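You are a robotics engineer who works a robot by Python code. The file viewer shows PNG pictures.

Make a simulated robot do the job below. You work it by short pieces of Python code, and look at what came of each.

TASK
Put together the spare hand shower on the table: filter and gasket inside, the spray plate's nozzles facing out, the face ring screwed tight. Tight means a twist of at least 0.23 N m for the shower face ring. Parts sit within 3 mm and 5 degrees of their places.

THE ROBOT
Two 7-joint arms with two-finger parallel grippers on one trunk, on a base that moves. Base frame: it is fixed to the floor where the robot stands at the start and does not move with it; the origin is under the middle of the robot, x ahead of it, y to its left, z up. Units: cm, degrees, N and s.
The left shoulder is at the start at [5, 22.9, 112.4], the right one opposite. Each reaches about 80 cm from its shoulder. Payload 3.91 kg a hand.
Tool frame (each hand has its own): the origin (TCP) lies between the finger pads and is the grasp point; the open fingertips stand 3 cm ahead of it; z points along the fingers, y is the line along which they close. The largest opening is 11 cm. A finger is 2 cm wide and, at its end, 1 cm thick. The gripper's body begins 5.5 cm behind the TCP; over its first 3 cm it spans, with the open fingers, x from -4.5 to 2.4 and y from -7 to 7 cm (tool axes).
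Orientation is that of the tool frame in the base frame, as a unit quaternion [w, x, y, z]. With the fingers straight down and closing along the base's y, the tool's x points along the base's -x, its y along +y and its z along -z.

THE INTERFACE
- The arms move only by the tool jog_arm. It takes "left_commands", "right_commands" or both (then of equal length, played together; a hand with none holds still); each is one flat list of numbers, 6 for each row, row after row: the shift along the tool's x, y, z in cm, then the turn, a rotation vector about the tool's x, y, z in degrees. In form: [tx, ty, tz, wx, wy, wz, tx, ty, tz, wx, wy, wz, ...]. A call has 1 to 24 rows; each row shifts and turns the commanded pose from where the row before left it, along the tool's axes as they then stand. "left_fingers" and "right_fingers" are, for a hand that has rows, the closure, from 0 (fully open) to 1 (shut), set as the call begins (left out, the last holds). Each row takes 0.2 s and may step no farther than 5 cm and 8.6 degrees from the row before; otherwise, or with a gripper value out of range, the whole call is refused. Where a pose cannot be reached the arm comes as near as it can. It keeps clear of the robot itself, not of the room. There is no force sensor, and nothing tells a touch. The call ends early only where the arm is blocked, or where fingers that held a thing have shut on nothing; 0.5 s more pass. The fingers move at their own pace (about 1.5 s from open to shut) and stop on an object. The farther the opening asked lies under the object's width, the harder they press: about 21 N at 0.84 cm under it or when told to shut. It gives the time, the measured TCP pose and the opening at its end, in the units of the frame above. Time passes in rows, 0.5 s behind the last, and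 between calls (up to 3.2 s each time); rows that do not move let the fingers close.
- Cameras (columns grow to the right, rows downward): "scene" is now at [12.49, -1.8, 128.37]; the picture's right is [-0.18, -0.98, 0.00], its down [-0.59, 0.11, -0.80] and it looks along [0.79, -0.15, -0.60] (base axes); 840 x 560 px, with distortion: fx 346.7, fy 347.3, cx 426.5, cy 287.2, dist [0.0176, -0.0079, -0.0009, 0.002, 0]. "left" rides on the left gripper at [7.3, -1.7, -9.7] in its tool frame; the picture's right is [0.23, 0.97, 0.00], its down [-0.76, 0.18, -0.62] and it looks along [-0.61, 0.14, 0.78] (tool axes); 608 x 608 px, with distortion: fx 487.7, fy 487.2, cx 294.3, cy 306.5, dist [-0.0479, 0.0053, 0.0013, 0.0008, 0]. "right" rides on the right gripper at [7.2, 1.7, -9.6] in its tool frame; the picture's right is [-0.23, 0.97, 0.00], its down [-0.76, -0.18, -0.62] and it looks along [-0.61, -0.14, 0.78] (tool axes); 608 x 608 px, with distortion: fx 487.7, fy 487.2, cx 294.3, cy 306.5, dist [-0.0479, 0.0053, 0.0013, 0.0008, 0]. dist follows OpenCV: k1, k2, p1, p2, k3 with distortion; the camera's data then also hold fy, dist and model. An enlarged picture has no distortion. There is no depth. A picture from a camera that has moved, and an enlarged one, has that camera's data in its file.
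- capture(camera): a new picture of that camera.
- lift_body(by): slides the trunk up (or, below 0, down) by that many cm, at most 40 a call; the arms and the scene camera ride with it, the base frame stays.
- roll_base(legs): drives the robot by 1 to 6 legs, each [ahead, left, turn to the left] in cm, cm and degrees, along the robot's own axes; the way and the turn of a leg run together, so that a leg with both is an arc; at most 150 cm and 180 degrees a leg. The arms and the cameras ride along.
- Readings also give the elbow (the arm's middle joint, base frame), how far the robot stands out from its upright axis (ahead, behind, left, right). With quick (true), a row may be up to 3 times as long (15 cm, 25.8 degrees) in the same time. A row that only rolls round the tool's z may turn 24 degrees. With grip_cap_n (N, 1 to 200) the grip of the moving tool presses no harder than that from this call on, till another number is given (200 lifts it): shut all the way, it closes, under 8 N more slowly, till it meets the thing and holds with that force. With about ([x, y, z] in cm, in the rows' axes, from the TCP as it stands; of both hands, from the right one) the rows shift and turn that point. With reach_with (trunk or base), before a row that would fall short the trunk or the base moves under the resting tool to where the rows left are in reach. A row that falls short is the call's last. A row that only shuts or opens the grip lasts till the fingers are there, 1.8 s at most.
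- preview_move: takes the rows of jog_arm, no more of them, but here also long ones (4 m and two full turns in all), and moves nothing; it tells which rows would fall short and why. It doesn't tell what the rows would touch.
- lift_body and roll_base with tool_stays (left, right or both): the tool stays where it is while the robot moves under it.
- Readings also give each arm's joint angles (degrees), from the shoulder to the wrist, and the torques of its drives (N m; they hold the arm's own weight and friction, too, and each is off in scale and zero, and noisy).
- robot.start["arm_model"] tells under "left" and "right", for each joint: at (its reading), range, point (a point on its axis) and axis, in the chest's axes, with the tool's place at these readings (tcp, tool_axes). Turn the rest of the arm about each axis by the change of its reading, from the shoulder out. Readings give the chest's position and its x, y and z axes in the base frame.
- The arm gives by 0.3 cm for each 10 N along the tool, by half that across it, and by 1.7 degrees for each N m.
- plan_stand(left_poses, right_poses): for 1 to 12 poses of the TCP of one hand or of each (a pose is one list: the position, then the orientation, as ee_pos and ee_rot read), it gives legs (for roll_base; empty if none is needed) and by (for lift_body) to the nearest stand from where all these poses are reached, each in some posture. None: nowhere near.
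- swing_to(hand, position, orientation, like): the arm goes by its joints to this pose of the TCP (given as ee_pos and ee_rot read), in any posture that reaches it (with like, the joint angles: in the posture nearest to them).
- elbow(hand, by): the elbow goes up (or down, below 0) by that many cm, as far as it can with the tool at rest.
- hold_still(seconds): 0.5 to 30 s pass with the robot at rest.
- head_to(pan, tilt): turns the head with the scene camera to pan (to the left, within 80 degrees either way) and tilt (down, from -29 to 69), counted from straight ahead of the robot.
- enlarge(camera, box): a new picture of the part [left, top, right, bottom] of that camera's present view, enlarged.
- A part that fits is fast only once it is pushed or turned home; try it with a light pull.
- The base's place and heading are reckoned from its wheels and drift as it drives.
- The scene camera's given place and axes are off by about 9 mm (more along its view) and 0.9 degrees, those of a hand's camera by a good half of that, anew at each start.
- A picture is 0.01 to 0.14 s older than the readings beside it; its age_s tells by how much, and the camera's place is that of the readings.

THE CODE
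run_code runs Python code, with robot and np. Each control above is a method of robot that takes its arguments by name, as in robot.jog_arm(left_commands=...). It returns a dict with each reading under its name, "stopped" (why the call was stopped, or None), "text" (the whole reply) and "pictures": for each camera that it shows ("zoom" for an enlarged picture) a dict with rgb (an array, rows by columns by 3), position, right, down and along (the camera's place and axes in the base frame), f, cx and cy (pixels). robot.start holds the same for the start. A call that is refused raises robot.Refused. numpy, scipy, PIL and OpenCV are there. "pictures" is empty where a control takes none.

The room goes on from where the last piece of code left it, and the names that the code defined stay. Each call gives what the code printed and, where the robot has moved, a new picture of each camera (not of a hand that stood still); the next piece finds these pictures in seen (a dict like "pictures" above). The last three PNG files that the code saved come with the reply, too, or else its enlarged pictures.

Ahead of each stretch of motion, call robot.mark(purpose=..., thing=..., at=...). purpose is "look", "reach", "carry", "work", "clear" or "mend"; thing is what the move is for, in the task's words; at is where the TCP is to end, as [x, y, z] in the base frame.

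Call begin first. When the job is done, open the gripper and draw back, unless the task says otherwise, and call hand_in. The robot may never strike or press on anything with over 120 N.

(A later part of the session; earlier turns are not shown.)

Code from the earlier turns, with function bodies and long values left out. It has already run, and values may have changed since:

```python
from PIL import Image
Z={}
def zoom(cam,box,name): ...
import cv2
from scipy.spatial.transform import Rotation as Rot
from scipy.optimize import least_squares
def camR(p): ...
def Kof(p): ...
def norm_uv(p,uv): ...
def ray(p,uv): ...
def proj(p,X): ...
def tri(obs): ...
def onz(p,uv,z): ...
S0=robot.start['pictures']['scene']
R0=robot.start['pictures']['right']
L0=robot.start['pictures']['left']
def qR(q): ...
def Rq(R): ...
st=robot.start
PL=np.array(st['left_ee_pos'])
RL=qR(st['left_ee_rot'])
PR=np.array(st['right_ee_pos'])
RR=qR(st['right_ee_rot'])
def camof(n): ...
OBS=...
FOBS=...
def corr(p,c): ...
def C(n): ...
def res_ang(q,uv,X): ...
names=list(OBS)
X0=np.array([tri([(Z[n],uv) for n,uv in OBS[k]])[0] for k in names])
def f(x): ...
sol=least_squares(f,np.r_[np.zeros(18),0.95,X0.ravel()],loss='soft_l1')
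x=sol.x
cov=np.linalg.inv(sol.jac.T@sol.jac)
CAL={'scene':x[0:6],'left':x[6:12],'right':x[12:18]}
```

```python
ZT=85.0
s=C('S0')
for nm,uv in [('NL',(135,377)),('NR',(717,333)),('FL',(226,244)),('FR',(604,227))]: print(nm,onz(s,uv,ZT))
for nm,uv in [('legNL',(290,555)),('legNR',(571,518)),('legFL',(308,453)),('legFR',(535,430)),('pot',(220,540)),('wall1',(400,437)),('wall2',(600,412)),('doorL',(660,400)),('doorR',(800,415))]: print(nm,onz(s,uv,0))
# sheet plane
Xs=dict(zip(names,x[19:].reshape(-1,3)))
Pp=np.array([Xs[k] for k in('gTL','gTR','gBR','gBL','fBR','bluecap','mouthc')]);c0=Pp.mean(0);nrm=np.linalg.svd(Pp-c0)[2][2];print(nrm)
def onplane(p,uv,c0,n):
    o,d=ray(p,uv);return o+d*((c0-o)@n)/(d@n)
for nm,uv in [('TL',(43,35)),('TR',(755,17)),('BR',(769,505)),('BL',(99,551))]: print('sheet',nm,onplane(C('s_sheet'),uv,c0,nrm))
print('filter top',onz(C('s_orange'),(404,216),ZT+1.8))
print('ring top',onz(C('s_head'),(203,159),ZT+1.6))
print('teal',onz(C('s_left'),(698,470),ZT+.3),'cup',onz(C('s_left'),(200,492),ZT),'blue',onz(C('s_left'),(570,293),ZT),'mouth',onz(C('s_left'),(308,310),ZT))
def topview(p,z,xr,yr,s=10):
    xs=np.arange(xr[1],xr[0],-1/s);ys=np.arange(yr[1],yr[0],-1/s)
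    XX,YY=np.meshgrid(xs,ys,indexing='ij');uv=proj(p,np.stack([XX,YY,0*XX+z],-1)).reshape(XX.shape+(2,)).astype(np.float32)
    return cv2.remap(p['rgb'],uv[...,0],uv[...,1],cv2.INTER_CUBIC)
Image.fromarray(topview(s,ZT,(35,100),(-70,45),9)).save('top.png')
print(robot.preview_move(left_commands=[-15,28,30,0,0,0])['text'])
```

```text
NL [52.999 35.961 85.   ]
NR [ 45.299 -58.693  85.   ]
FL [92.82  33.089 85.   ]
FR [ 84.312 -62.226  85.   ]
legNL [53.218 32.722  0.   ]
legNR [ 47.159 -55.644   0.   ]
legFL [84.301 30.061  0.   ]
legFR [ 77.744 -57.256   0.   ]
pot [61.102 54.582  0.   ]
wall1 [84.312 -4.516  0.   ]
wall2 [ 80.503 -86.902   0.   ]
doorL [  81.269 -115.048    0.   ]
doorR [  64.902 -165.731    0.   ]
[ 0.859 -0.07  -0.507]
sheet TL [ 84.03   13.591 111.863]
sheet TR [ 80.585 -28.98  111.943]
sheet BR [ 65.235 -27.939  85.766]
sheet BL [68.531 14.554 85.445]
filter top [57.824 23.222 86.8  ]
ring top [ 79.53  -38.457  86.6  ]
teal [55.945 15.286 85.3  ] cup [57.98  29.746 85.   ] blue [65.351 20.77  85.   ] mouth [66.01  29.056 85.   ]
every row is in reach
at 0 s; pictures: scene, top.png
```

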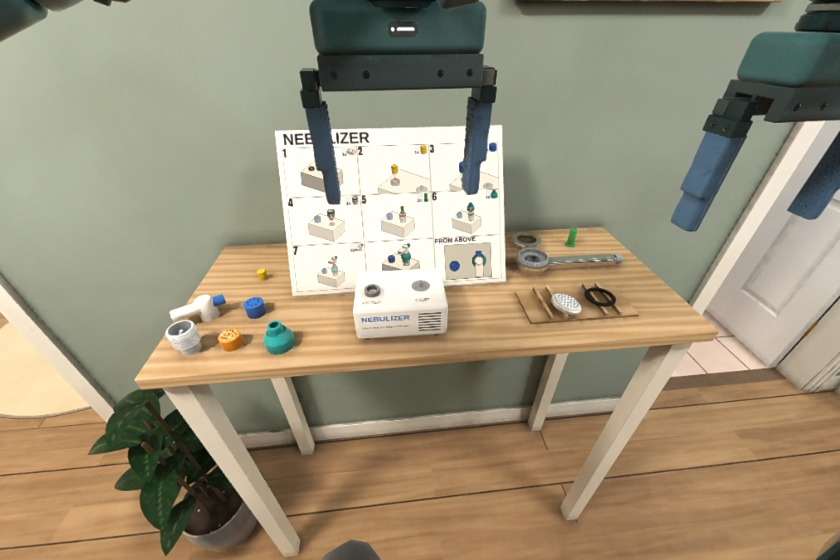

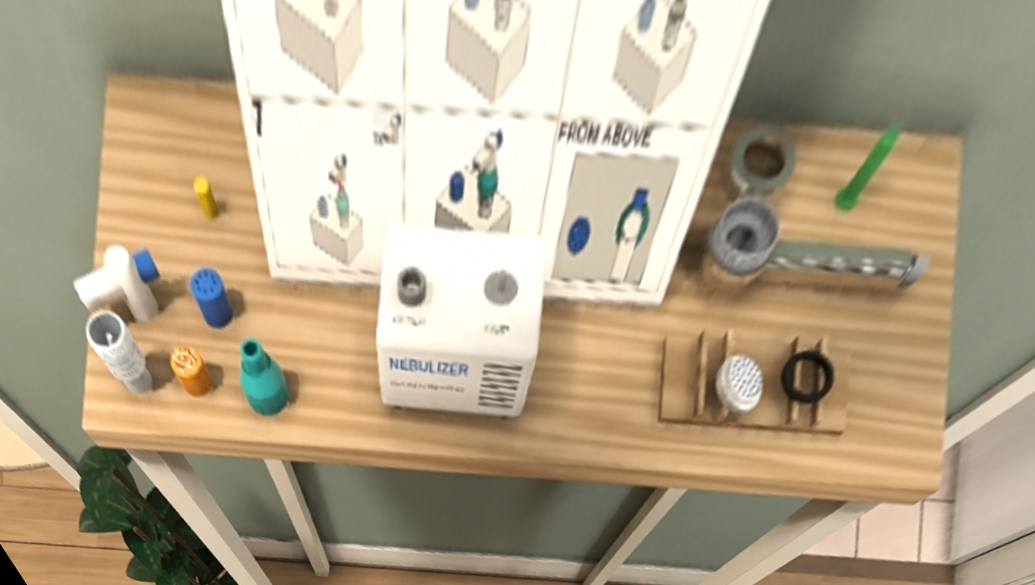

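```python
from scipy.spatial.transform import Slerp
from scipy.ndimage import map_coordinates, gaussian_filter
from PIL import ImageDraw
RDOWN=np.diag([-1.,1,-1])
def Rz(a): return Rot.from_euler('z',a,degrees=True).as_matrix()
def Rv(v): return Rot.from_rotvec(np.radians(np.array(v,float))).as_matrix()
def Ryaw(psi): return Rz(psi)@RDOWN
AM=robot.start['arm_model']
def fk(hand,q,chestP=np.zeros(3),chestR=np.eye(3)):
    m=AM[hand];R=np.eye(3);t=np.zeros(3);pts=[];axs=[]
    for i in range(7):
        p=R@np.array(m['point'][i])+t;a=R@np.array(m['axis'][i]);a/=np.linalg.norm(a);pts.append(p);axs.append(a)
        Ri=Rv(a*(q[i]-m['at'][i]));R=Ri@R;t=Ri@(t-p)+p
    P=R@np.array(m['tcp'])+t;Rt=R@np.array(m['tool_axes']).T
    return chestR@P+chestP,chestR@Rt,np.array(pts)@chestR.T+chestP,np.array(axs)@chestR.T
def rows_from(poses,P,R):
    out=[]
    for P2,R2 in poses:
        out+=list(R.T@(P2-P))+list(np.degrees(Rot.from_matrix(R.T@R2).as_rotvec()));P,R=P2,R2
    return [float(v) for v in out]
def ease(n):
    if n<=2: return np.arange(1,n+1)/n
    v=np.ones(n);v[0]=v[-1]=0.45
    if n>5: v[1]=v[-2]=0.8
    return np.cumsum(v)/v.sum()
def line(P,R,P2,R2,step=3.5,ang=8.0,n=None):
    P2=np.array(P2,float);d=np.linalg.norm(P2-P);w=np.degrees(Rot.from_matrix(R.T@R2).as_rotvec());a=np.linalg.norm(w)
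    if n is None:
        n=1
        while np.diff(np.r_[0,ease(n)]).max()*max(d/step,a/ang)>1:n+=1
    return [(P+(P2-P)*s,R@Rv(w*s)) for s in ease(n)]
CMD={'left':(np.array([41.37,-5.03,118.75]),RDOWN.copy()),'right':(np.array([34.15,-33.88,117.13]),RDOWN.copy())}
def circle(c,r,n=(0,0,1),N=120,a0=0,a1=360):
    n=np.array(n,float);n/=np.linalg.norm(n);u=np.array([1.,0,0]);u=u-n*(u@n);u/=np.linalg.norm(u);v=np.cross(n,u)
    t=np.radians(np.linspace(a0,a1,N));return np.array(c)+r*(np.outer(np.cos(t),u)+np.outer(np.sin(t),v))
def draw(q,curves,name,up=1):
    im=Image.fromarray(q['rgb']);im=im.resize((im.width*up,im.height*up),Image.BICUBIC);d=ImageDraw.Draw(im)
    cols=['red','lime','cyan','magenta','yellow','blue','orange','white']
    for i,cv in enumerate(curves):
        for u,v in (proj(q,cv)+.5)*up-.5: d.ellipse([u-.8,v-.8,u+.8,v+.8],fill=cols[i%8])
    im.save(name+'.png')
def circ_res(q,uvs,c,r,n=(0,0,1)):
    cv=proj(q,circle(c,r,n,N=361));cen=cv.mean(0);out=[]
    for uv in np.array(uvs,float).reshape(-1,2):
        i=np.argmin(np.linalg.norm((cv[:-1]+cv[1:])/2-uv,axis=1));t=cv[i+1]-cv[i];nn=np.array([-t[1],t[0]])/np.linalg.norm(t)
        if nn@(cv[i]-cen)<0:nn=-nn
        out.append((uv-cv[i])@nn)
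    return np.array(out)
q=C('s_orange')
def f(x): return np.r_[circ_res(q,[(251,262),(290,194),(370,140),(460,120),(540,143),(557,183),(510,255),(420,305),(330,320),(270,300)],[x[0],x[1],ZT+x[3]],x[2]),circ_res(q,[(335,425),(400,444),(480,432),(560,393),(607,335)],[x[0],x[1],ZT+.05],x[2])]
s_=least_squares(f,[57.8,23.2,1.6,1.8]);print(s_.x,f(s_.x))
FILT=s_.x
ps=line(*CMD['left'],[FILT[0],FILT[1],96.5],Ryaw(85));rows=rows_from(ps,*CMD['left']);print(len(ps))
pv=robot.preview_move(left_commands=rows);print({k:v for k,v in pv.items() if k!='pictures'})
```

```text
[57.39  22.98   1.617  2.159] [ 0.983 -2.456  0.64   0.495 -0.524  0.529 -1.476 -0.975  0.862  0.899  0.034 -1.671 -0.756  2.057  0.304]
13
{'stopped': None, 'text': 'every row is in reach', 'every row is in reach': ''}
at 0 s; pictures: scene
```

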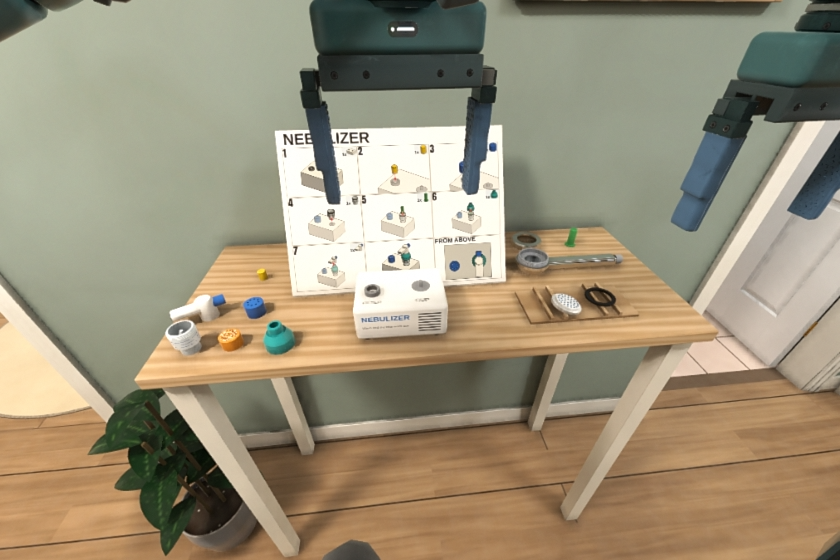

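```python
STN={0:robot.start};LAST=robot.start;cur=[0]
def note_state(r):
    global LAST
    LAST=r;cur[0]+=1;STN[cur[0]]={k:v for k,v in r.items() if k!='pictures'};STN[cur[0]]['cmd']={h:(CMD[h][0].copy(),CMD[h][1].copy()) for h in CMD}
def report(r,hands=('left','right')):
    print('st',cur[0],'t',r['t'],'stopped',r['stopped'],'chest',r['chest position'],'base',r['robot x, y, heading'])
    for h in hands:
        P=np.array(r[h+'_ee_pos']);R=qR(r[h+'_ee_rot'])
        print(' ',h,P,'err',P-CMD[h][0],'rot err',np.degrees(Rot.from_matrix(R@CMD[h][1].T).as_rotvec()),'w',r[h+'_width'],'\n    q',r[h+'_joint angles'],'tq',r[h+'_joint torques'],'elbow',r[h+'_elbow'])
def go(left=None,right=None,lw=None,rw=None,quiet=False,**kw):
    a={}
    if left is not None and right is not None:
        n=max(len(left),len(right));left=left+[left[-1]]*(n-len(left));right=right+[right[-1]]*(n-len(right))
    if left is not None:
        a['left_commands']=rows_from(left,*CMD['left'])
        if lw is not None:a['left_fingers']=float(np.clip(1-lw/11,0,1))
    if right is not None:
        a['right_commands']=rows_from(right,*CMD['right'])
        if rw is not None:a['right_fingers']=float(np.clip(1-rw/11,0,1))
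    r=robot.jog_arm(**a,**kw)
    if left is not None:CMD['left']=left[-1]
    if right is not None:CMD['right']=right[-1]
    note_state(r)
    if not quiet:report(r)
    if r['stopped']:print(r['text'])
    return r
def zoom(cam,box,name,save=True):
    p=robot.enlarge(camera=cam,box=[int(round(b)) for b in box])['pictures']['zoom'];p['cam']=cam;p['st']=cur[0];Z[name]=p
    if save:Image.fromarray(p['rgb']).save(name+'.png')
    return p
def cap(cam,name,save=False):
    p=robot.capture(camera=cam)['pictures'][cam];p['cam']=cam;p['st']=cur[0];Z[name]=p
    if save:Image.fromarray(p['rgb']).save(name+'.png')
    return p
robot.mark(purpose='reach',thing='filter',at=[57.4,23.0,89.5])
r=go(left=ps,lw=5.2)
print(r['text'])
```

```text
st 1 t 3.1 stopped None chest [-0.17, -0.07, 112.41] base [0.09, -0.01, -0.0]
  left [57.36 23.15 96.63] err [-0.03  0.17  0.13] rot err [ 0.084  0.077 -0.106] w 5.21 
    q [104.1, 32.7, -109.3, 69.2, -74.8, 83.9, -61.4] tq [14.96, -0.61, 4.83, -1.37, -0.2, -0.03, -0.13] elbow [31.46, 38.2, 118.4]
  right [ 34.14 -33.85 117.08] err [-0.01  0.03 -0.05] rot err [0. 0. 0.] w 11.02 
    q [-4.3, 124.5, 29.1, 107.8, -49.7, 98.3, -148.6] tq [6.86, 7.09, 5.55, -3.41, -0.07, 0.0, -0.04] elbow [8.17, -47.67, 130.46]
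t: 3.1
left_ee_pos: [57.36, 23.15, 96.63]
left_ee_rot: [0.0, -0.675, 0.738, 0.001]
left_width: 5.21
left_joint angles: [104.1, 32.7, -109.3, 69.2, -74.8, 83.9, -61.4]
left_joint torques: [14.96, -0.61, 4.83, -1.37, -0.2, -0.03, -0.13]
left_elbow: [31.46, 38.2, 118.4]
right_ee_pos: [34.14, -33.85, 117.08]
right_ee_rot: [0.0, 0.0, 1.0, 0.0]
right_width: 11.02
right_joint angles: [-4.3, 124.5, 29.1, 107.8, -49.7, 98.3, -148.6]
right_joint torques: [6.86, 7.09, 5.55, -3.41, -0.07, 0.0, -0.04]
right_elbow: [8.17, -47.67, 130.46]
left joints allow a turn about the tool's z of: [110.0, -240.0]
trunk travel left (down, up): [-34.4, 15.9]
robot x, y, heading: [0.09, -0.01, -0.0]
stands out: [63.2, 29.5, 45.1, 55.3]
chest position: [-0.17, -0.07, 112.41]
chest axes: [[1.0, 0.0, 0.0], [0.0, 1.0, 0.0001], [0.0, -0.0001, 1.0]]
head pan, tilt: [-10.6, 36.8]
at 3 s; pictures: scene, left
```

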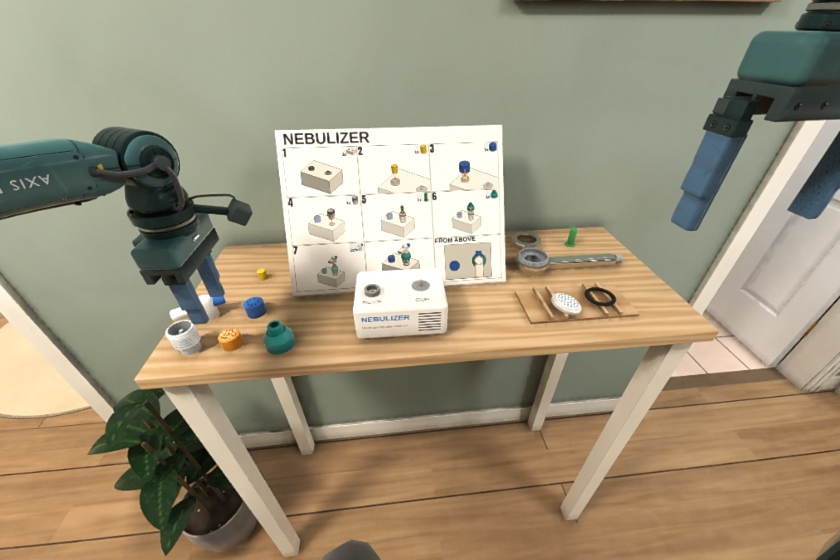

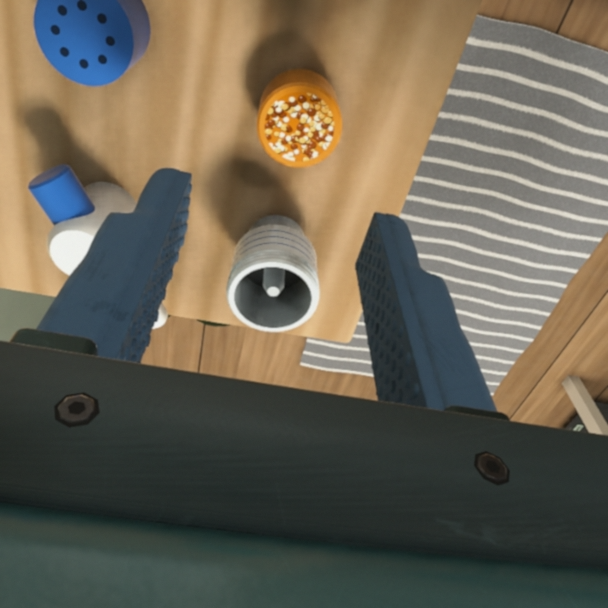

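```python
cap('left','L1');cap('scene','S1')
zoom('left',[240,58,360,178],'l1_filt')
zoom('scene',[70,115,330,335],'s1_hand')
zoom('left',[20,0,400,380],'l1_all')
print(Z['L1']['position'],CMD['left'][1].T@(Z['L1']['position']-CMD['left'][0]),fk('left',r['left_joint angles'],np.array([0,0,112.4]))[0])
```

```text
[ 58.42  15.58 106.34] [ 7.282 -1.671 -9.84 ] [57.331 23.174 96.566]
at 3 s; pictures: l1_filt.png, s1_hand.png, l1_all.png
```

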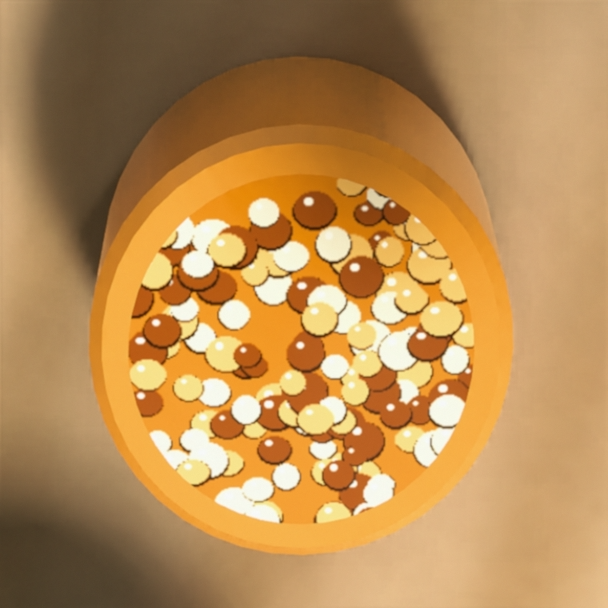

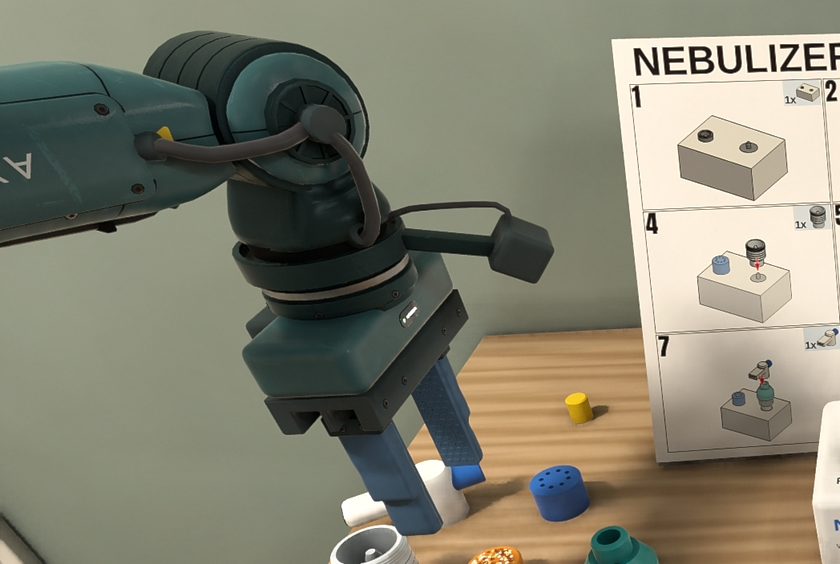

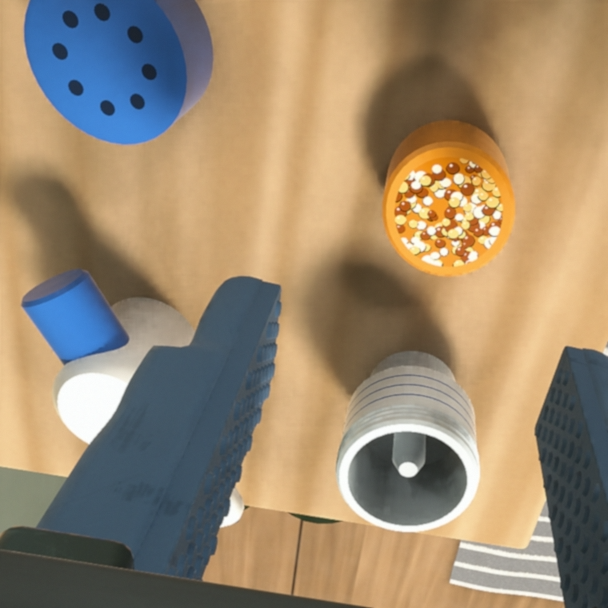

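```python
def ell_c(pts):
    e=cv2.fitEllipse(np.array(pts,np.float32));return e[0]
fc_l=ell_c([(129,345),(150,262),(192,216),(300,174),(340,178),(410,213),(468,298),(474,350),(463,410),(432,464),(385,501),(325,523),(275,521),(215,499),(152,438),(133,385)])
fc_s=ell_c([(276,255),(283,222),(315,183),(360,155),(410,137),(460,131),(503,143),(524,180),(520,208),(490,246),(440,274),(390,289),(340,293),(288,275)])
bc_l=np.mean([(102,12),(70,19),(60,51),(76,88),(108,108),(138,101),(149,72),(135,34)],0)
bc_s=np.mean([(556,220),(531,226),(518,239),(521,253),(539,256),(563,249),(577,236),(574,223)],0)
print(fc_l,fc_s)
OBS['filtop']=[('l1_filt',fc_l),('s_orange',fc_s)]
OBS['bluetop']=[('l1_all',bc_l),('s_left',bc_s)]
OBS['cuppin'].append(('l1_all',(408,469)))
OBS['cuprim']=[('l1_all',(408,475)),('s_left',(139,385.5)),('l_f2',(517.5,293))]
def tcp_of(st,hand):
    s=STN[st];return np.array(s[hand+'_ee_pos']),qR(s[hand+'_ee_rot'])
P1,R1=tcp_of(1,'left')
FOBS+=[('l1_all',(280,285),P1,R1,5.2,1,-1),('l1_all',(566,347),P1,R1,5.2,1,1),('l1_all',(535,428),P1,R1,5.2,-1,1),('s1_hand',(443,528),P1,R1,5.2,1,1)]
def rays(q,uvs):
    n=norm_uv(q,uvs);d=np.c_[n,np.ones(len(n))]@camR(q).T;return d/np.linalg.norm(d,axis=1)[:,None]
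def BA(verbose=True):
    global CAL,XS
    names=list(OBS);used=sorted({n for k in names for n,_ in OBS[k]}|{o[0] for o in FOBS})
    keys=sorted({(Z[n]['cam'],Z[n]['st']) for n in used})
    X0=np.array([tri([(C(n),uv) for n,uv in OBS[k]])[0] for k in names])
    nob=[(i,n,norm_uv(Z[n],uv)[0]) for i,k in enumerate(names) for n,uv in OBS[k]]
    fob=[(o,norm_uv(Z[o[0]],o[1])[0]) for o in FOBS]
    R0s={n:camR(Z[n]) for n in used};nk=len(keys)
    def f(x):
        cal={'scene':x[0:6],'left':x[6:12],'right':x[12:18]};hw=x[18];dn=x[19:19+6*nk].reshape(-1,6);X=x[19+6*nk:].reshape(-1,3)
        dR={c:Rv(v[3:]) for c,v in cal.items()}
        Q={n:(Z[n]['position']+R0s[n]@cal[Z[n]['cam']][:3]+dn[keys.index((Z[n]['cam'],Z[n]['st']))][:3],R0s[n]@dR[Z[n]['cam']]) for n in used}
        r=[]
        for i,n,nn in nob:
            Xc=(X[i]-Q[n][0])@Q[n][1];r+=list((Xc[:2]/Xc[2]-nn)/0.001)
        for (n,uv,P,R,w,sx,sy),nn in fob:
            d=dn[keys.index((Z[n]['cam'],Z[n]['st']))][3:]
            Xc=(P+d+R@np.array([sx*hw,sy*w/2,3])-Q[n][0])@Q[n][1];r+=list((Xc[:2]/Xc[2]-nn)/(0.004 if n[0]=='s' else 0.002))
        r+=list(x[0:3]/0.6)+list(x[3:6]/0.6)+list(x[6:9]/0.4)+list(x[9:12]/0.35)+list(x[12:15]/0.4)+list(x[15:18]/0.35)+list(dn.ravel()/0.05)
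        return np.array(r)
    sol=least_squares(f,np.r_[CAL['scene'],CAL['left'],CAL['right'],0.95,np.zeros(6*nk),X0.ravel()],loss='soft_l1');x=sol.x
    cov=np.linalg.inv(sol.jac.T@sol.jac)
    CAL={'scene':x[0:6],'left':x[6:12],'right':x[12:18]};XS=dict(zip(names,x[19+6*nk:].reshape(-1,3)))
    if verbose:
        print(x[:18].reshape(3,6),x[18],sol.cost);print(np.sqrt(np.diag(cov))[:18].reshape(3,6))
        rr=f(x)
        for i,k in enumerate(names):print(k,XS[k],np.round([np.hypot(*rr[2*j:2*j+2]) for j,o in enumerate(nob) if o[0]==i],1))
        print(rr[2*len(nob):2*len(nob)+2*len(fob)].round(1))
BA()
```

```text
(301.6680908203125, 348.77386474609375) (402.0384521484375, 213.21099853515625)
[[-0.323  0.759 -0.068 -0.38   0.26  -0.106]
 [ 0.5    0.472  0.357 -0.027 -0.194  0.073]
 [-0.039 -0.657 -1.125 -0.023 -0.186 -0.034]] 0.9450898153000209 31.537106582809393
[[0.143 0.173 0.088 0.227 0.124 0.104]
 [0.088 0.088 0.082 0.18  0.119 0.115]
 [0.101 0.098 0.08  0.2   0.215 0.114]]
bluecap [ 67.416 -17.743  89.58 ] [0.2 0.2 0.1 0.3]
mouthc [ 67.466 -22.717  90.22 ] [0.2 0.3 0.8 0.8]
gTL [ 69.717 -15.977  93.053] [1.3 5.2 1. ]
gTR [ 69.035 -25.348  93.115] [0.2 0.2]
gBR [ 65.522 -25.08   87.287] [0.1 0.1]
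gBL [ 66.322 -15.831  87.181] [0.3 0.3 0.1]
fBR [ 65.204 -27.07   86.959] [0.1 0.1]
vent1 [52.634 -7.961 91.271] [0.4 0.2]
vent2 [ 52.302 -11.524  91.302] [0.1 0.5 0.4]
vent3 [ 52.246 -11.505  87.754] [0.9 0.7 0.2]
vent4 [52.582 -8.013 87.74 ] [0.5 0.3]
cupdisc [58.031 -9.307 92.704] [0.6 0.4]
filtc [57.271 -1.187 93.88 ] [0. 0.]
cuppin [57.05  28.399 89.979] [0.5 1.4 0.7]
yellow [75.326 20.537 87.779] [0. 0.]
trayNL [ 52.37  -27.825  85.989] [0. 0.]
trayNR [ 50.707 -47.512  86.155] [0.5 0.4]
trayFL [ 61.333 -28.477  86.326] [0.6 0.5 0.3]
trayFR [ 59.271 -48.215  86.821] [1.7 1. ]
headc [ 68.91  -35.256  88.95 ] [0.2 0.1]
pegb [ 76.629 -48.571  85.989] [0.4 0.3]
platec [ 54.869 -35.609  88.046] [0.2 0.2]
gasketc [ 55.491 -42.505  87.591] [0.6 0.4]
filtop [56.82  22.093 88.032] [0.1 0.3]
bluetop [64.425 19.875 88.33 ] [0.1 0.3]
cuprim [57.043 28.349 90.361] [0.8 1.2 0.6]
[ 0.3 -0.  -0.2  0.1  0.3 -0.3 -0.   0.3  0.2  0.5 -0.1  0.4 -0.1  0.   0.1 -2.7 -1.5 -0.4 -0.8 -0.3  0.2 -0.7  0.4  0.4  0.6  0.3  1.6  0.7  2.7  0.8 -1.1
 -1.  -0.7  0.1 -0.1 -2. ]
at 3 s; pictures: none, as the robot has not moved
```

```python
OBS['gTL']=[o for o in OBS['gTL'] if o[0]!='l_neb'];BA(False);print(CAL,XS['filtop'],XS['headc'],XS['pegb'])
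qs,qr=C('s_head'),C('r_head')
def f(x):
    cx,cy,z,ro,ri,dl,rw,dw=x;c=np.array([cx,cy,z]);e=np.array([0,0,1.])
    return np.r_[circ_res(qr,[(131,322),(200,240),(290,222),(400,250),(455,330),(400,412),(290,436),(180,402)],c,ri),
      circ_res(qs,[(139,300),(180,262),(250,255),(330,277),(396,338),(350,379),(280,383),(190,353)],c,ri),
      circ_res(qr,[(290,448),(170,409),(410,419),(125,360),(462,365)],c,ro),
      circ_res(qr,[(290,401),(200,378),(390,365)],c-dl*e,ri),
      circ_res(qs,[(240,284),(180,296),(320,301)],c-dl*e,ri),
      circ_res(qr,[(195,290),(220,334),(290,355),(360,332),(385,285)],c-dl*e,rw),
      circ_res(qs,[(186,345),(210,318),(260,313),(310,330),(338,362)],c-dl*e,rw),
      circ_res(qr,[(215,261),(280,276),(345,255)],c-dw*e,rw)]
s_=least_squares(f,[68.9,-35.2,89,2.9,2.65,.8,1.65,2.6]);print(s_.x,f(s_.x).round(1))
HEAD0=s_.x
q=C('l1_filt');qs=C('s_orange')
def f(x):
    c=np.array([x[0],x[1],XS['filtop'][2]]);e=np.array([0,0,1.])
    return np.r_[circ_res(q,[(89,345),(300,125),(514,340),(180,168),(440,178),(130,462),(470,465)],c-.1*e,x[2]),
      circ_res(q,[(129,345),(150,262),(192,216),(300,174),(340,178),(410,213),(468,298),(474,350),(463,410),(432,464),(385,501),(325,523),(275,521),(215,499),(152,438),(133,385)],c,x[4]),
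      circ_res(q,[(300,56),(200,85),(400,88),(135,160),(465,165)],c-(x[3]-.1)*e,x[2])]
s_=least_squares(f,[56.8,22.1,1.6,2.0,1.3]);print(s_.x,f(s_.x).round(1))
def f(x): return np.r_[circ_res(qs,[(251,262),(557,183),(510,255),(420,305),(330,320),(270,300)],[x[0],x[1],XS['filtop'][2]-.1],x[2]),circ_res(qs,[(335,425),(400,444),(480,432),(560,393),(607,335)],[x[0],x[1],XS['filtop'][2]-x[3]+.1],x[2])]
s_=least_squares(f,[56.8,22.1,1.6,2.0]);print(s_.x,f(s_.x).round(1))
```

```text
{'scene': array([-0.336,  0.794, -0.075, -0.329,  0.268, -0.109]), 'left': array([ 0.496,  0.477,  0.365, -0.027, -0.174,  0.063]), 'right': array([-0.047, -0.668, -1.132, -0.056, -0.171, -0.021])} [56.817 22.09  88.053] [ 68.912 -35.252  88.985] [ 76.616 -48.558  86.041]
[ 68.864 -35.222  89.107   3.027   2.752   0.91    1.645   2.797] [ 6.   6.  -0.9 -7.7 -1.1  5.5 -0.4 -5.3  3.7  0.4 -1.4 -5.8 -0.1  0.9 -0.5 -4.6  1.5 -6.5  5.2 -1.6  2.2  4.3 -3.1 -2.9  3.4 -1.8  2.7  1.8 -2.4 -0.4  0.1
 -0.8  0.1 -0.6  0.6 -0.8  1.7  1.  -0.3 -0.5]
[56.78  22.092  1.587  2.27   1.299] [ 2.4  2.1  2.4 -0.6  0.7 -1.6 -0.8  0.   1.9 -1.4 -0.4 -0.3 -1.1  0.7 -0.3  0.2  1.2  0.   1.4 -0.5 -1.2  0.5 -0.5  1.9  1.5 -0.8 -3.4 -4.6]
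[56.886 22.116  1.587  2.26 ] [-0.  -0.3 -1.4 -0.3  1.6  1.  -1.  -1.6 -0.5  2.2  0.3]
at 3 s; pictures: none, as the robot has not moved
```

```python
r=go(left=line(*CMD['left'],[56.83,21.97,92.0],Ryaw(85),step=2))
cap('left','L2')
zoom('left',[175,95,425,345],'l2_filt')
zoom('scene',[160,270,280,360],'s2_filt')
```

```text
st 2 t 4.3 stopped None chest [-0.17, -0.07, 112.41] base [0.09, -0.01, -0.0]
  left [56.72 21.93 91.92] err [-0.11 -0.04 -0.08] rot err [ 0.162 -0.007 -0.268] w 5.21 
    q [99.9, 32.4, -110.2, 71.6, -77.3, 79.0, -58.8] tq [14.79, -0.31, 4.83, -0.99, -0.11, 0.01, -0.03] elbow [31.94, 37.99, 116.17]
  right [ 34.15 -33.84 117.08] err [ 0.    0.04 -0.05] rot err [0. 0. 0.] w 11.02 
    q [-4.3, 124.6, 29.1, 107.8, -49.7, 98.3, -148.6] tq [7.04, 6.82, 5.36, -3.57, -0.1, -0.05, -0.03] elbow [8.17, -47.67, 130.46]
at 4 s; pictures: scene, left, l2_filt.png, s2_filt.png
```

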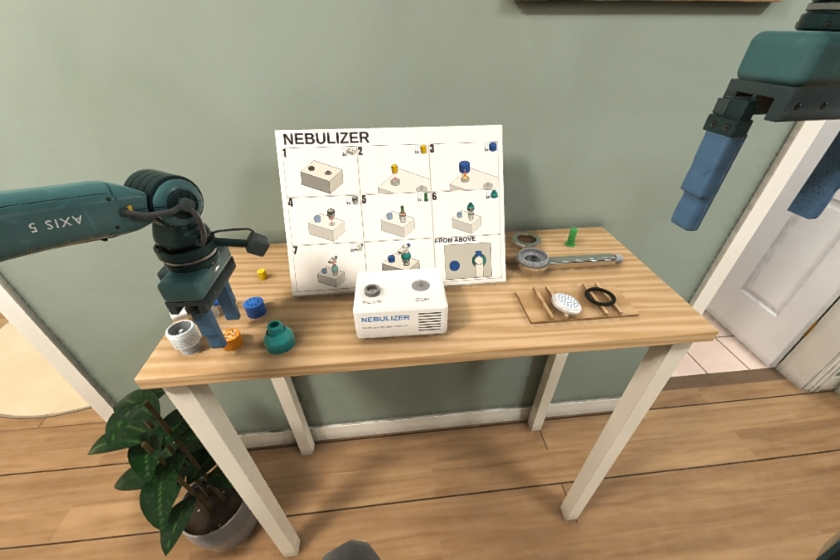

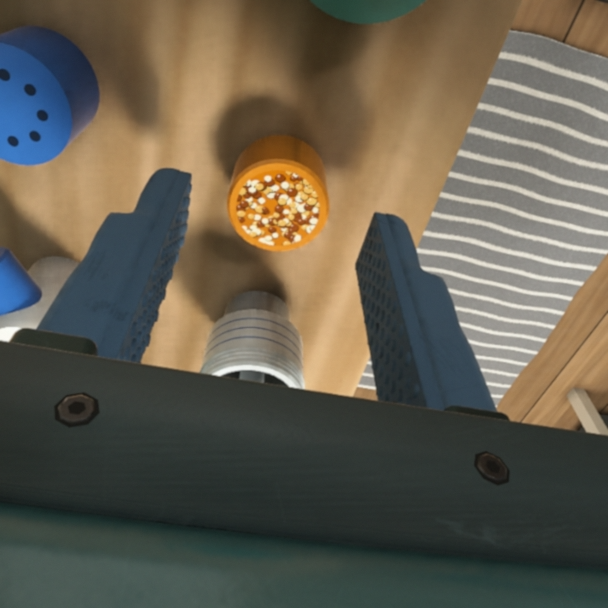

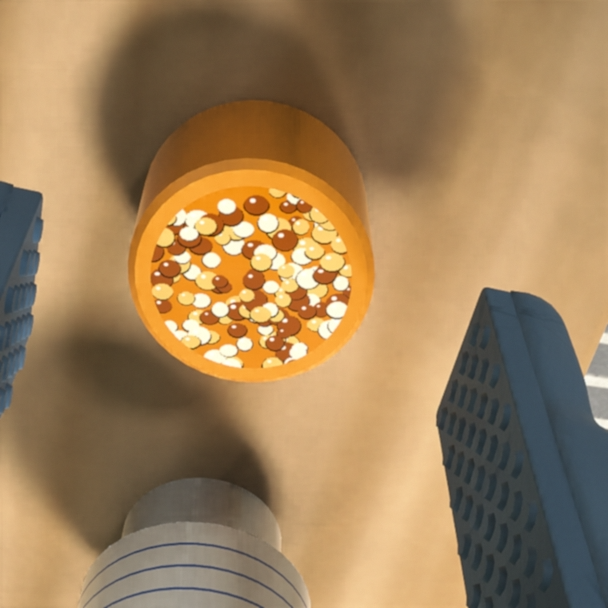

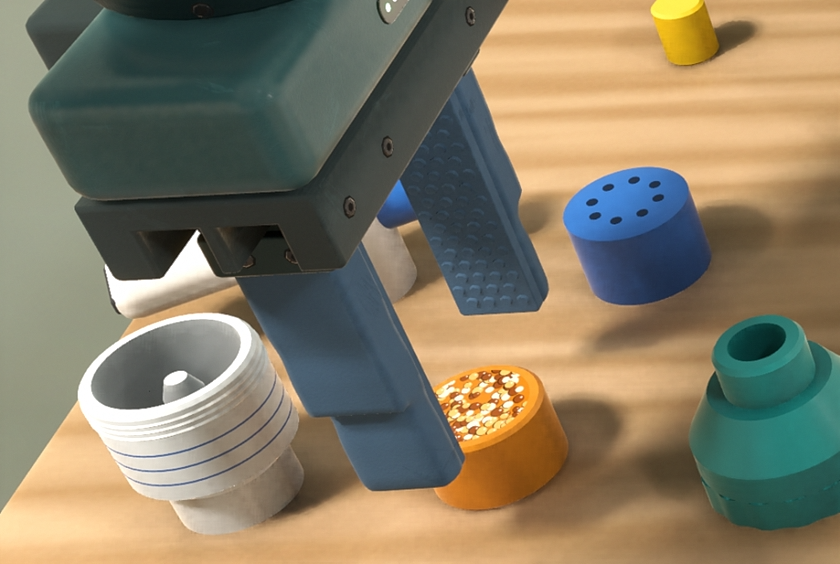

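```python
P2,R2=tcp_of(2,'left')
bead2=[(150,275),(162,230),(183,207),(245,185),(270,187),(313,208),(345,250),(353,288),(345,312),(326,340),(303,357),(270,368),(240,367),(207,358),(167,324),(153,295)]
OBS['filtop'].append(('l2_filt',ell_c(bead2)))
FOBS+=[('l2_filt',(42,193),P2,R2,5.2,1,-1),('l2_filt',(484,288),P2,R2,5.2,1,1),('l2_filt',(436,415),P2,R2,5.2,-1,1),('s2_filt',(464,315),P2,R2,5.2,-1,-1),('s2_filt',(537,311),P2,R2,5.2,1,-1),('s2_filt',(465,459),P2,R2,5.2,1,1)]
BA(False);print(CAL,XS['filtop'],XS['pegb'])
NOMR={'left':RDOWN.T@camR(L0),'right':RDOWN.T@camR(R0)}
TOOLCAM={}
def toolcal():
    for h,pre,p0 in(('left','l',[7.3,-1.7,-9.7]),('right','r',[7.2,1.7,-9.6])):
        R=NOMR[h]@Rv(CAL[h][3:])
        ob=[(norm_uv(Z[o[0]],o[1])[0],np.array([o[5]*0.945,o[6]*o[4]/2,3])) for o in FOBS if o[0][0]==pre]
        def f(p): return np.concatenate([((X-p)@R)[:2]/((X-p)@R)[2]-n for n,X in ob])*1000
        s=least_squares(f,p0,loss='soft_l1');TOOLCAM[h]=(s.x,R);print(h,s.x,f(s.x).round(1))
toolcal()
def T(n,P=np.zeros(3),R=np.eye(3)):
    q=dict(Z[n]);p,Rc=TOOLCAM[q['cam']];q['position']=P+R@p;q['right'],q['down'],q['along']=(R@Rc).T;return q
q=T('l2_filt')
for rb in(1.28,1.30,1.32):
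    s_=least_squares(lambda x:circ_res(q,bead2,x,rb),[0,0,4]);print(rb,s_.x,np.std(s_.fun))
print(R2.T@(XS['filtop']-P2))
print(Z['L2']['position'],Z['L1']['position'],fk('left',r['left_joint angles'],np.array([0,0,112.4]))[0])
```

```text
{'scene': array([-0.366,  0.781, -0.051, -0.374,  0.323, -0.15 ]), 'left': array([ 0.551,  0.386,  0.433,  0.009, -0.242,  0.051]), 'right': array([-0.041, -0.655, -1.13 , -0.003, -0.19 , -0.041])} [56.795 22.055 87.993] [ 76.503 -48.534  86.07 ]
left [ 6.874 -1.09  -9.656] [ 0.1 -0.9 -0.8 -0.4  2.1 -0.8  1.3  0.8  4.8  1.1 -2.3 -1.5 -1.5  0.7  3.8  0.9 -1.5 -0.6 -0.9  0.5]
right [  8.371   1.785 -10.11 ] [ 0.4  0.8 -0.3  0.6 -0.3 -0.1  0.2 -5.5]
1.28 [-0.024 -0.049  3.81 ] 0.8978861937124248
1.3 [-0.131 -0.033  4.02 ] 0.8978861937782298
1.32 [-0.239 -0.017  4.231] 0.8978861940119636
[-0.12  -0.063  3.927]
[ 57.83  14.55 101.78] [ 58.42  15.58 106.34] [56.756 22.04  91.984]
at 4 s; pictures: none, as the robot has not moved
```

```python
def tmove(h,d,w=(0,0,0),**kw):
    P,R=CMD[h];return line(P,R,P+R@np.array(d,float),R@Rv(w),**kw)
def wmove(h,d,w=(0,0,0),**kw):
    P,R=CMD[h];return line(P,R,P+np.array(d,float),Rv(w)@R,**kw)
r=go(left=tmove('left',[-0.1,-0.05,1.72],step=1),quiet=True)
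r=go(left=[CMD['left']],lw=0,grip_cap_n=12)
zoom('left',[170,130,390,350],'l3_filt')
zoom('scene',[160,280,280,370],'s3_filt')
```

```text
st 4 t 6.7 stopped None chest [-0.17, -0.07, 112.41] base [0.09, -0.01, -0.0]
  left [56.76 22.2  90.22] err [-0.129  0.135 -0.06 ] rot err [ 0.162 -0.007 -0.268] w 3.07 
    q [98.2, 32.4, -110.5, 71.3, -78.1, 77.3, -58.8] tq [13.94, -1.03, 5.11, -1.27, -0.13, 0.1, -0.05] elbow [31.9, 37.72, 115.56]
  right [ 34.15 -33.85 117.08] err [ 0.    0.03 -0.05] rot err [0. 0. 0.] w 11.02 
    q [-4.3, 124.6, 29.1, 107.8, -49.7, 98.3, -148.6] tq [6.97, 6.89, 5.58, -3.4, -0.07, -0.04, -0.03] elbow [8.17, -47.67, 130.46]
at 7 s; pictures: scene, left, l3_filt.png, s3_filt.png
```

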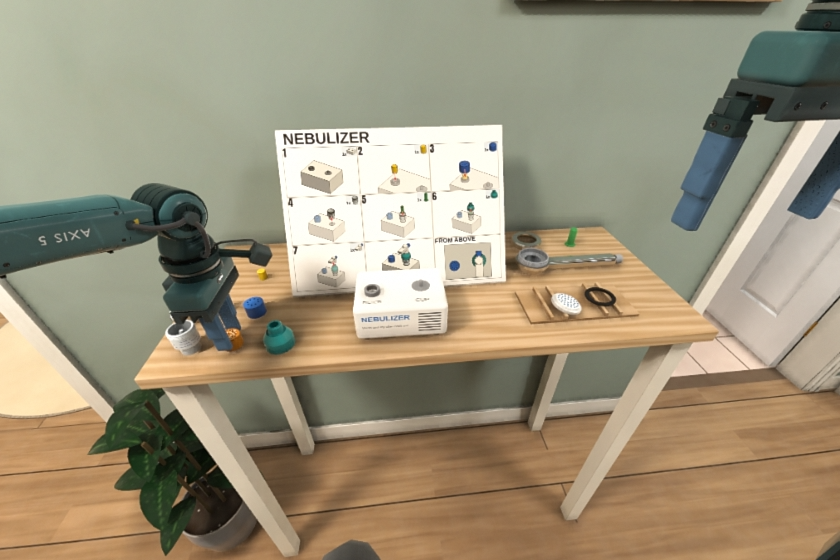

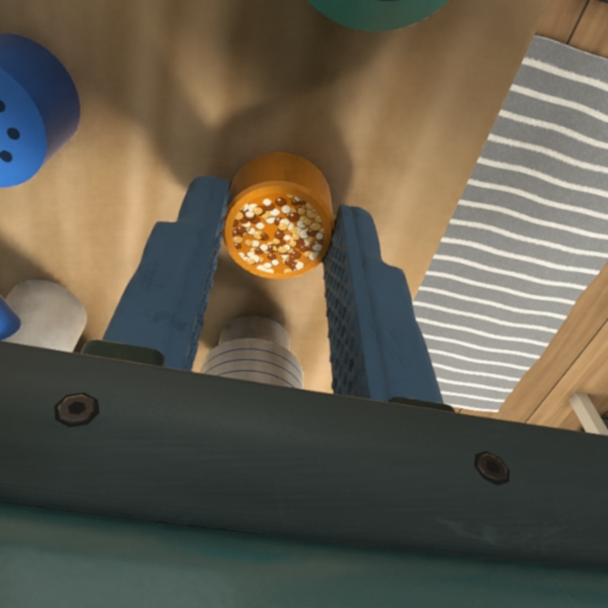

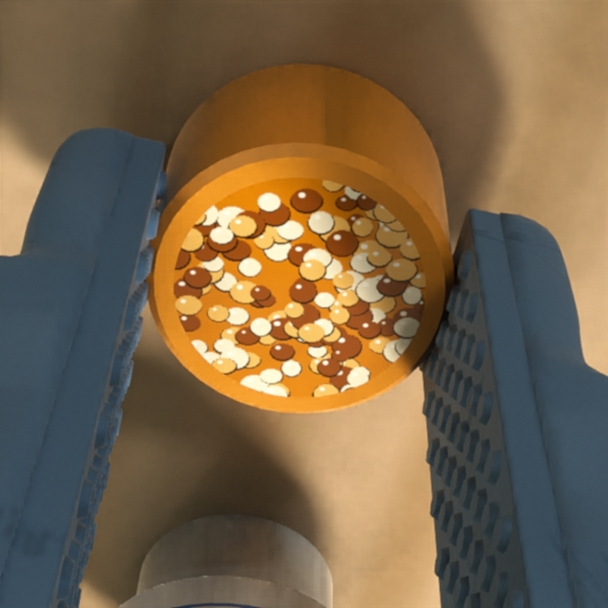

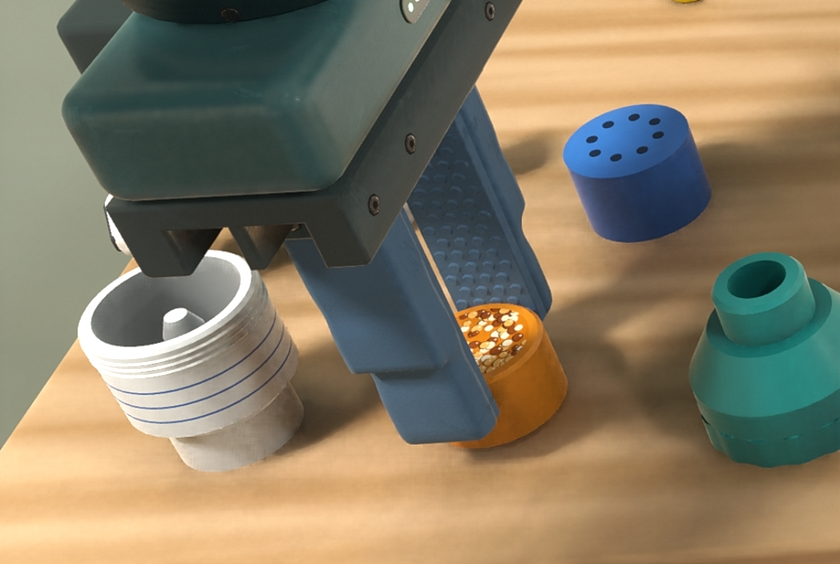

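```python
def spline(h,pts,R2=None,step=3.5,ang=8.0,rs=(0,1),yaw=None,n=None):
    """smooth Bezier path from the commanded pose by the control points; the turn runs over the part rs of the way"""
    P,R=CMD[h];ctrl=np.array([P]+[np.array(p,float) for p in pts]);t=np.linspace(0,1,400)
    from scipy.special import comb
    k=len(ctrl)-1;B=np.stack([comb(k,i)*t**i*(1-t)**(k-i) for i in range(k+1)],1);cv=B@ctrl
    L=np.r_[0,np.cumsum(np.linalg.norm(np.diff(cv,axis=0),axis=1))]
    R2=R if R2 is None else R2
    y=0 if yaw is None else yaw
    w=np.degrees(Rot.from_matrix(R2@(Rz(y)@R).T).as_rotvec())
    def at(s):
        u=np.clip((s-rs[0])/(rs[1]-rs[0]),0,1)
        return np.array([np.interp(s*L[-1],L,cv[:,i]) for i in range(3)]),Rv(w*u)@Rz(y*u)@R
    m=n or 2
    while True:
        ps=[at(s) for s in ease(m)];rr=np.array(rows_from(ps,P,R)).reshape(-1,6)
        if np.linalg.norm(rr[:,:3],axis=1).max()<=step and np.linalg.norm(rr[:,3:],axis=1).max()<=ang:return ps
        m+=1
robot.mark(purpose='carry',thing='filter',at=[58,-33,102])
P=CMD['left'][0]
r=go(left=spline('left',[[P[0],P[1],98],[P[0],P[1],102],[39,25,102]],Ryaw(95),step=3,rs=(.3,1)))
robot.mark(purpose='look',thing='floor on the way to the hand shower',at=[39,25,102])
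r=robot.head_to(pan=-62,tilt=52);note_state(r)
cap('scene','S6')
```

```text
st 5 t 9.4 stopped None chest [0.01, 0.01, 112.41] base [0.09, -0.01, -0.0]
  left [ 39.    25.01 101.95] err [ 0.    0.01 -0.05] rot err [ 0.155  0.169 -0.056] w 3.07 
    q [119.9, 59.3, -108.6, 117.3, -73.4, 90.1, -29.6] tq [9.15, -2.78, 4.78, -1.88, -0.01, 0.08, -0.1] elbow [20.6, 48.61, 120.32]
  right [ 34.15 -33.84 117.08] err [ 0.    0.04 -0.05] rot err [0. 0. 0.] w 11.02 
    q [-4.3, 124.6, 29.2, 107.7, -49.6, 98.4, -148.7] tq [7.1, 7.02, 5.38, -3.28, -0.12, -0.02, 0.0] elbow [8.17, -47.67, 130.46]
at 11 s; pictures: scene, left
```

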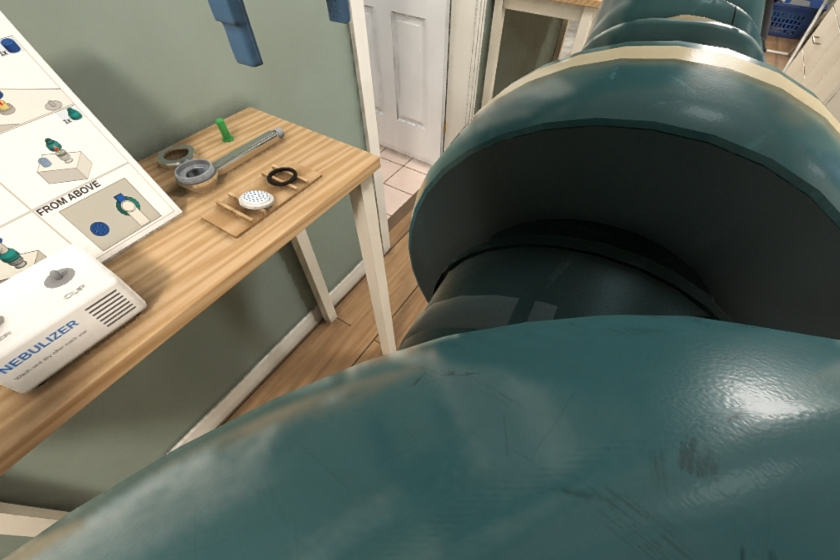

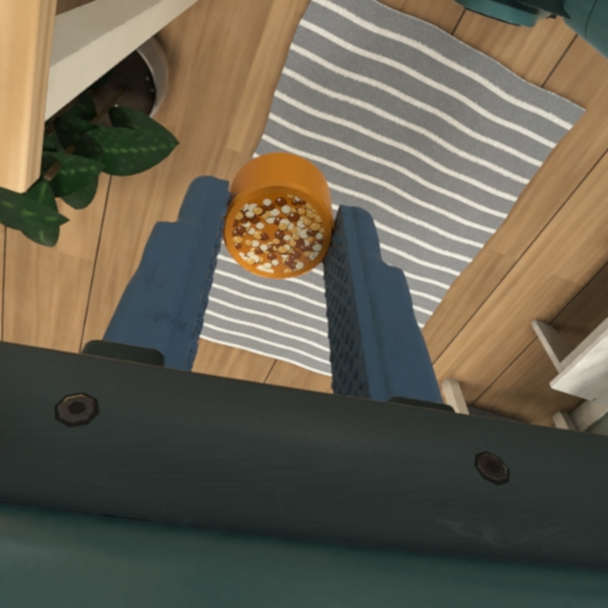

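```python
ZT=85.9
s=C('S0')
for nm,uv in [('NL',(135,377)),('NR',(717,333)),('FL',(226,244)),('FR',(604,227))]: print(nm,onz(s,uv,ZT))
for nm,uv in [('legNR a',(565,520)),('legNR b',(578,518)),('wall1',(400,437)),('wall2',(600,412)),('br',(839,559))]: print(nm,onz(s,uv,0))
print('base thing',onz(s,(352,541),25),onz(s,(352,541),60))
Pp=np.array([XS[k] for k in('gTL','gTR','gBR','gBL','fBR','bluecap','mouthc')]);c0=Pp.mean(0);nrm=np.linalg.svd(Pp-c0)[2][2]
for nm,uv in [('TR',(755,17)),('BR',(769,505))]: print('sheet',nm,onplane(C('s_sheet'),uv,c0,nrm))
print('ring top',onz(C('s_head'),(203,159),ZT+1.6))
print('handle end',tri([(C('s_end'),(525,265)),(C('r_end'),(62,192))]))
def pose(P,R): return [float(v) for v in list(P)+list(Rq(R))]
def Rhold(az,tilt=25):
    # az: direction from the handle's end to the head
    R=Ryaw(az); return R@Rv([0,-tilt,0])
Rh=Rhold(83);print(Rh)
print(robot.plan_stand(left_poses=[pose([78.4,-38.1,89.3],Ryaw(30)),pose([68.5,-40,92],Ryaw(85)),pose([55,-36,90],Ryaw(85))],right_poses=[pose([66.8,-51.5,89.3],Rh),pose([66.3,-56,89.3],Rh)])['text'])
zoom('scene',[130,95,340,245],'s6_parts')
zoom('scene',[420,0,840,200],'s6_room')
```

```text
NL [52.476 34.6   85.9  ]
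NR [ 44.756 -57.893  85.9  ]
FL [91.411 31.681 85.9  ]
FR [ 83.258 -61.792  85.9  ]
legNR a [ 47.371 -54.178   0.   ]
legNR b [ 47.138 -58.601   0.   ]
wall1 [84.968 -5.428  0.   ]
wall2 [ 80.862 -88.031   0.   ]
br [  22.442 -129.757    0.   ]
base thing [45.909 10.605 25.   ] [34.381  6.535 60.   ]
sheet TR [ 79.992 -29.023 112.197]
sheet BR [ 64.732 -27.94   86.39 ]
ring top [ 78.439 -38.213  87.5  ]
handle end (array([ 66.638, -54.887,  87.451]), [0.02, 0.02])
[[-0.11  -0.993  0.052]
 [-0.9    0.122  0.419]
 [-0.423  0.    -0.906]]
legs: [[30.0, -22.5, 0.0], [0.0, 0.0, -15.0]]
by: 0.0
at 11 s; pictures: scene, s6_parts.png, s6_room.png
```

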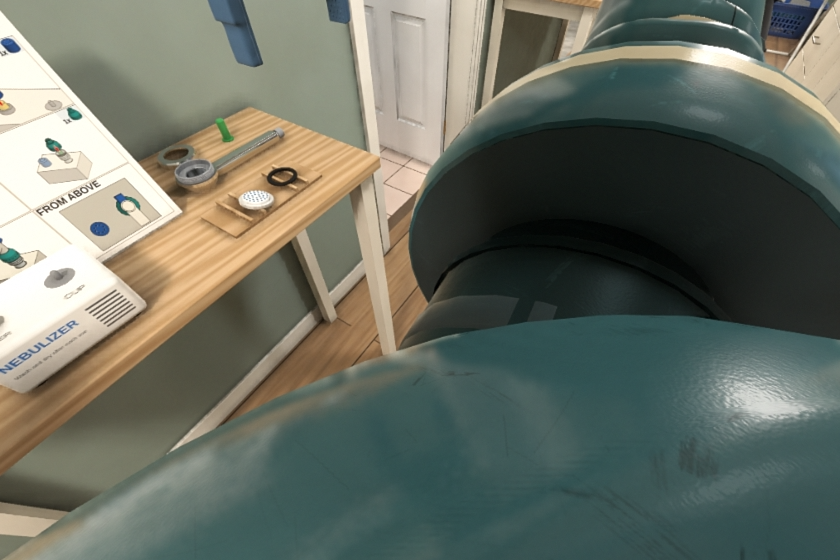

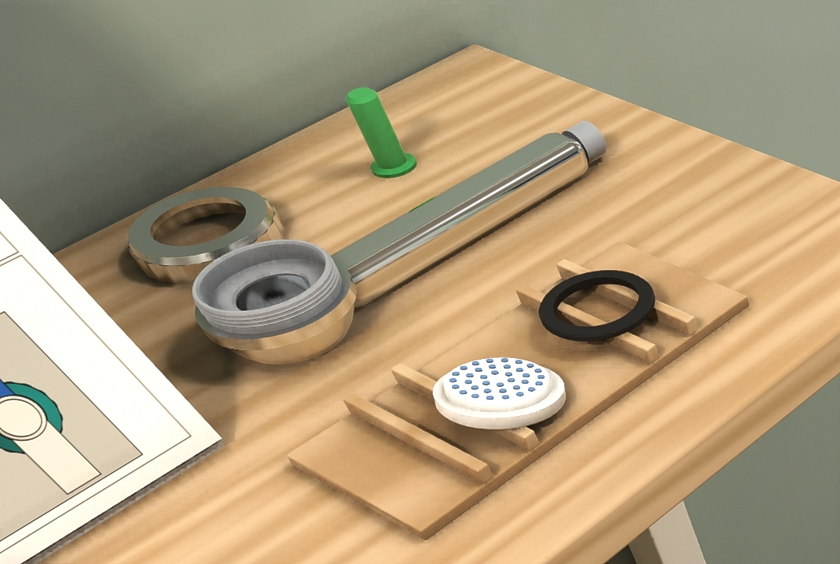

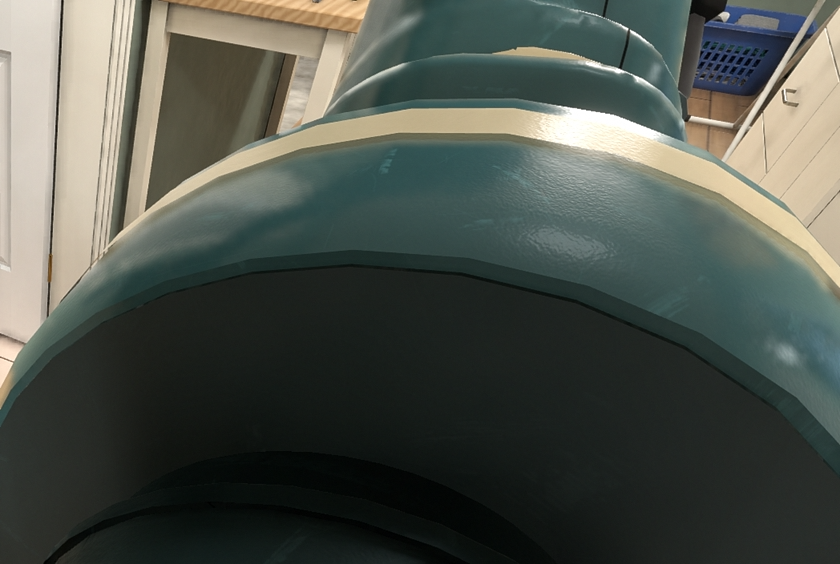

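```python
print(LAST['stands out'],[ (k,STN[k]['stands out']) for k in STN])
im=Image.fromarray(np.vstack([Z['S0']['rgb'][480:560,260:420],Z['S1']['rgb'][480:560,260:420]])).resize((800,800),Image.BICUBIC);im.save('c.png')
print(Z['S6']['position'],Z['S6']['along'])
print(ray(C('S0'),(352,541)),proj(C('S0'),[[29.5,0,30],[29.5,0,60],[20,0,100],[45,10,25]]))
print(onz(C('s6_room'),(722,130),0),onz(C('s6_room'),(740,95),0))
```

```text
[44.8, 29.5, 55.3, 55.3] [(0, [45.9, 29.5, 29.5, 55.3]), (1, [63.2, 29.5, 45.1, 55.3]), (2, [62.6, 29.5, 45.1, 55.3]), (3, [62.6, 29.5, 45.0, 55.3]), (4, [62.6, 29.5, 45.0, 55.3]), (5, [44.8, 29.5, 55.3, 55.3]), (6, [44.8, 29.5, 55.3, 55.3])]
[  6.83  -7.32 125.87] [ 0.29  -0.543 -0.788]
(array([ 12.057,  -1.346, 127.775]), array([ 0.311,  0.11 , -0.944])) [[402.43  613.665]
 [395.142 568.489]
 [381.6   556.285]
 [354.556 544.773]]
[-110.97 -483.81    0.  ] [-122.475 -541.328    0.   ]
at 11 s; pictures: c.png
```

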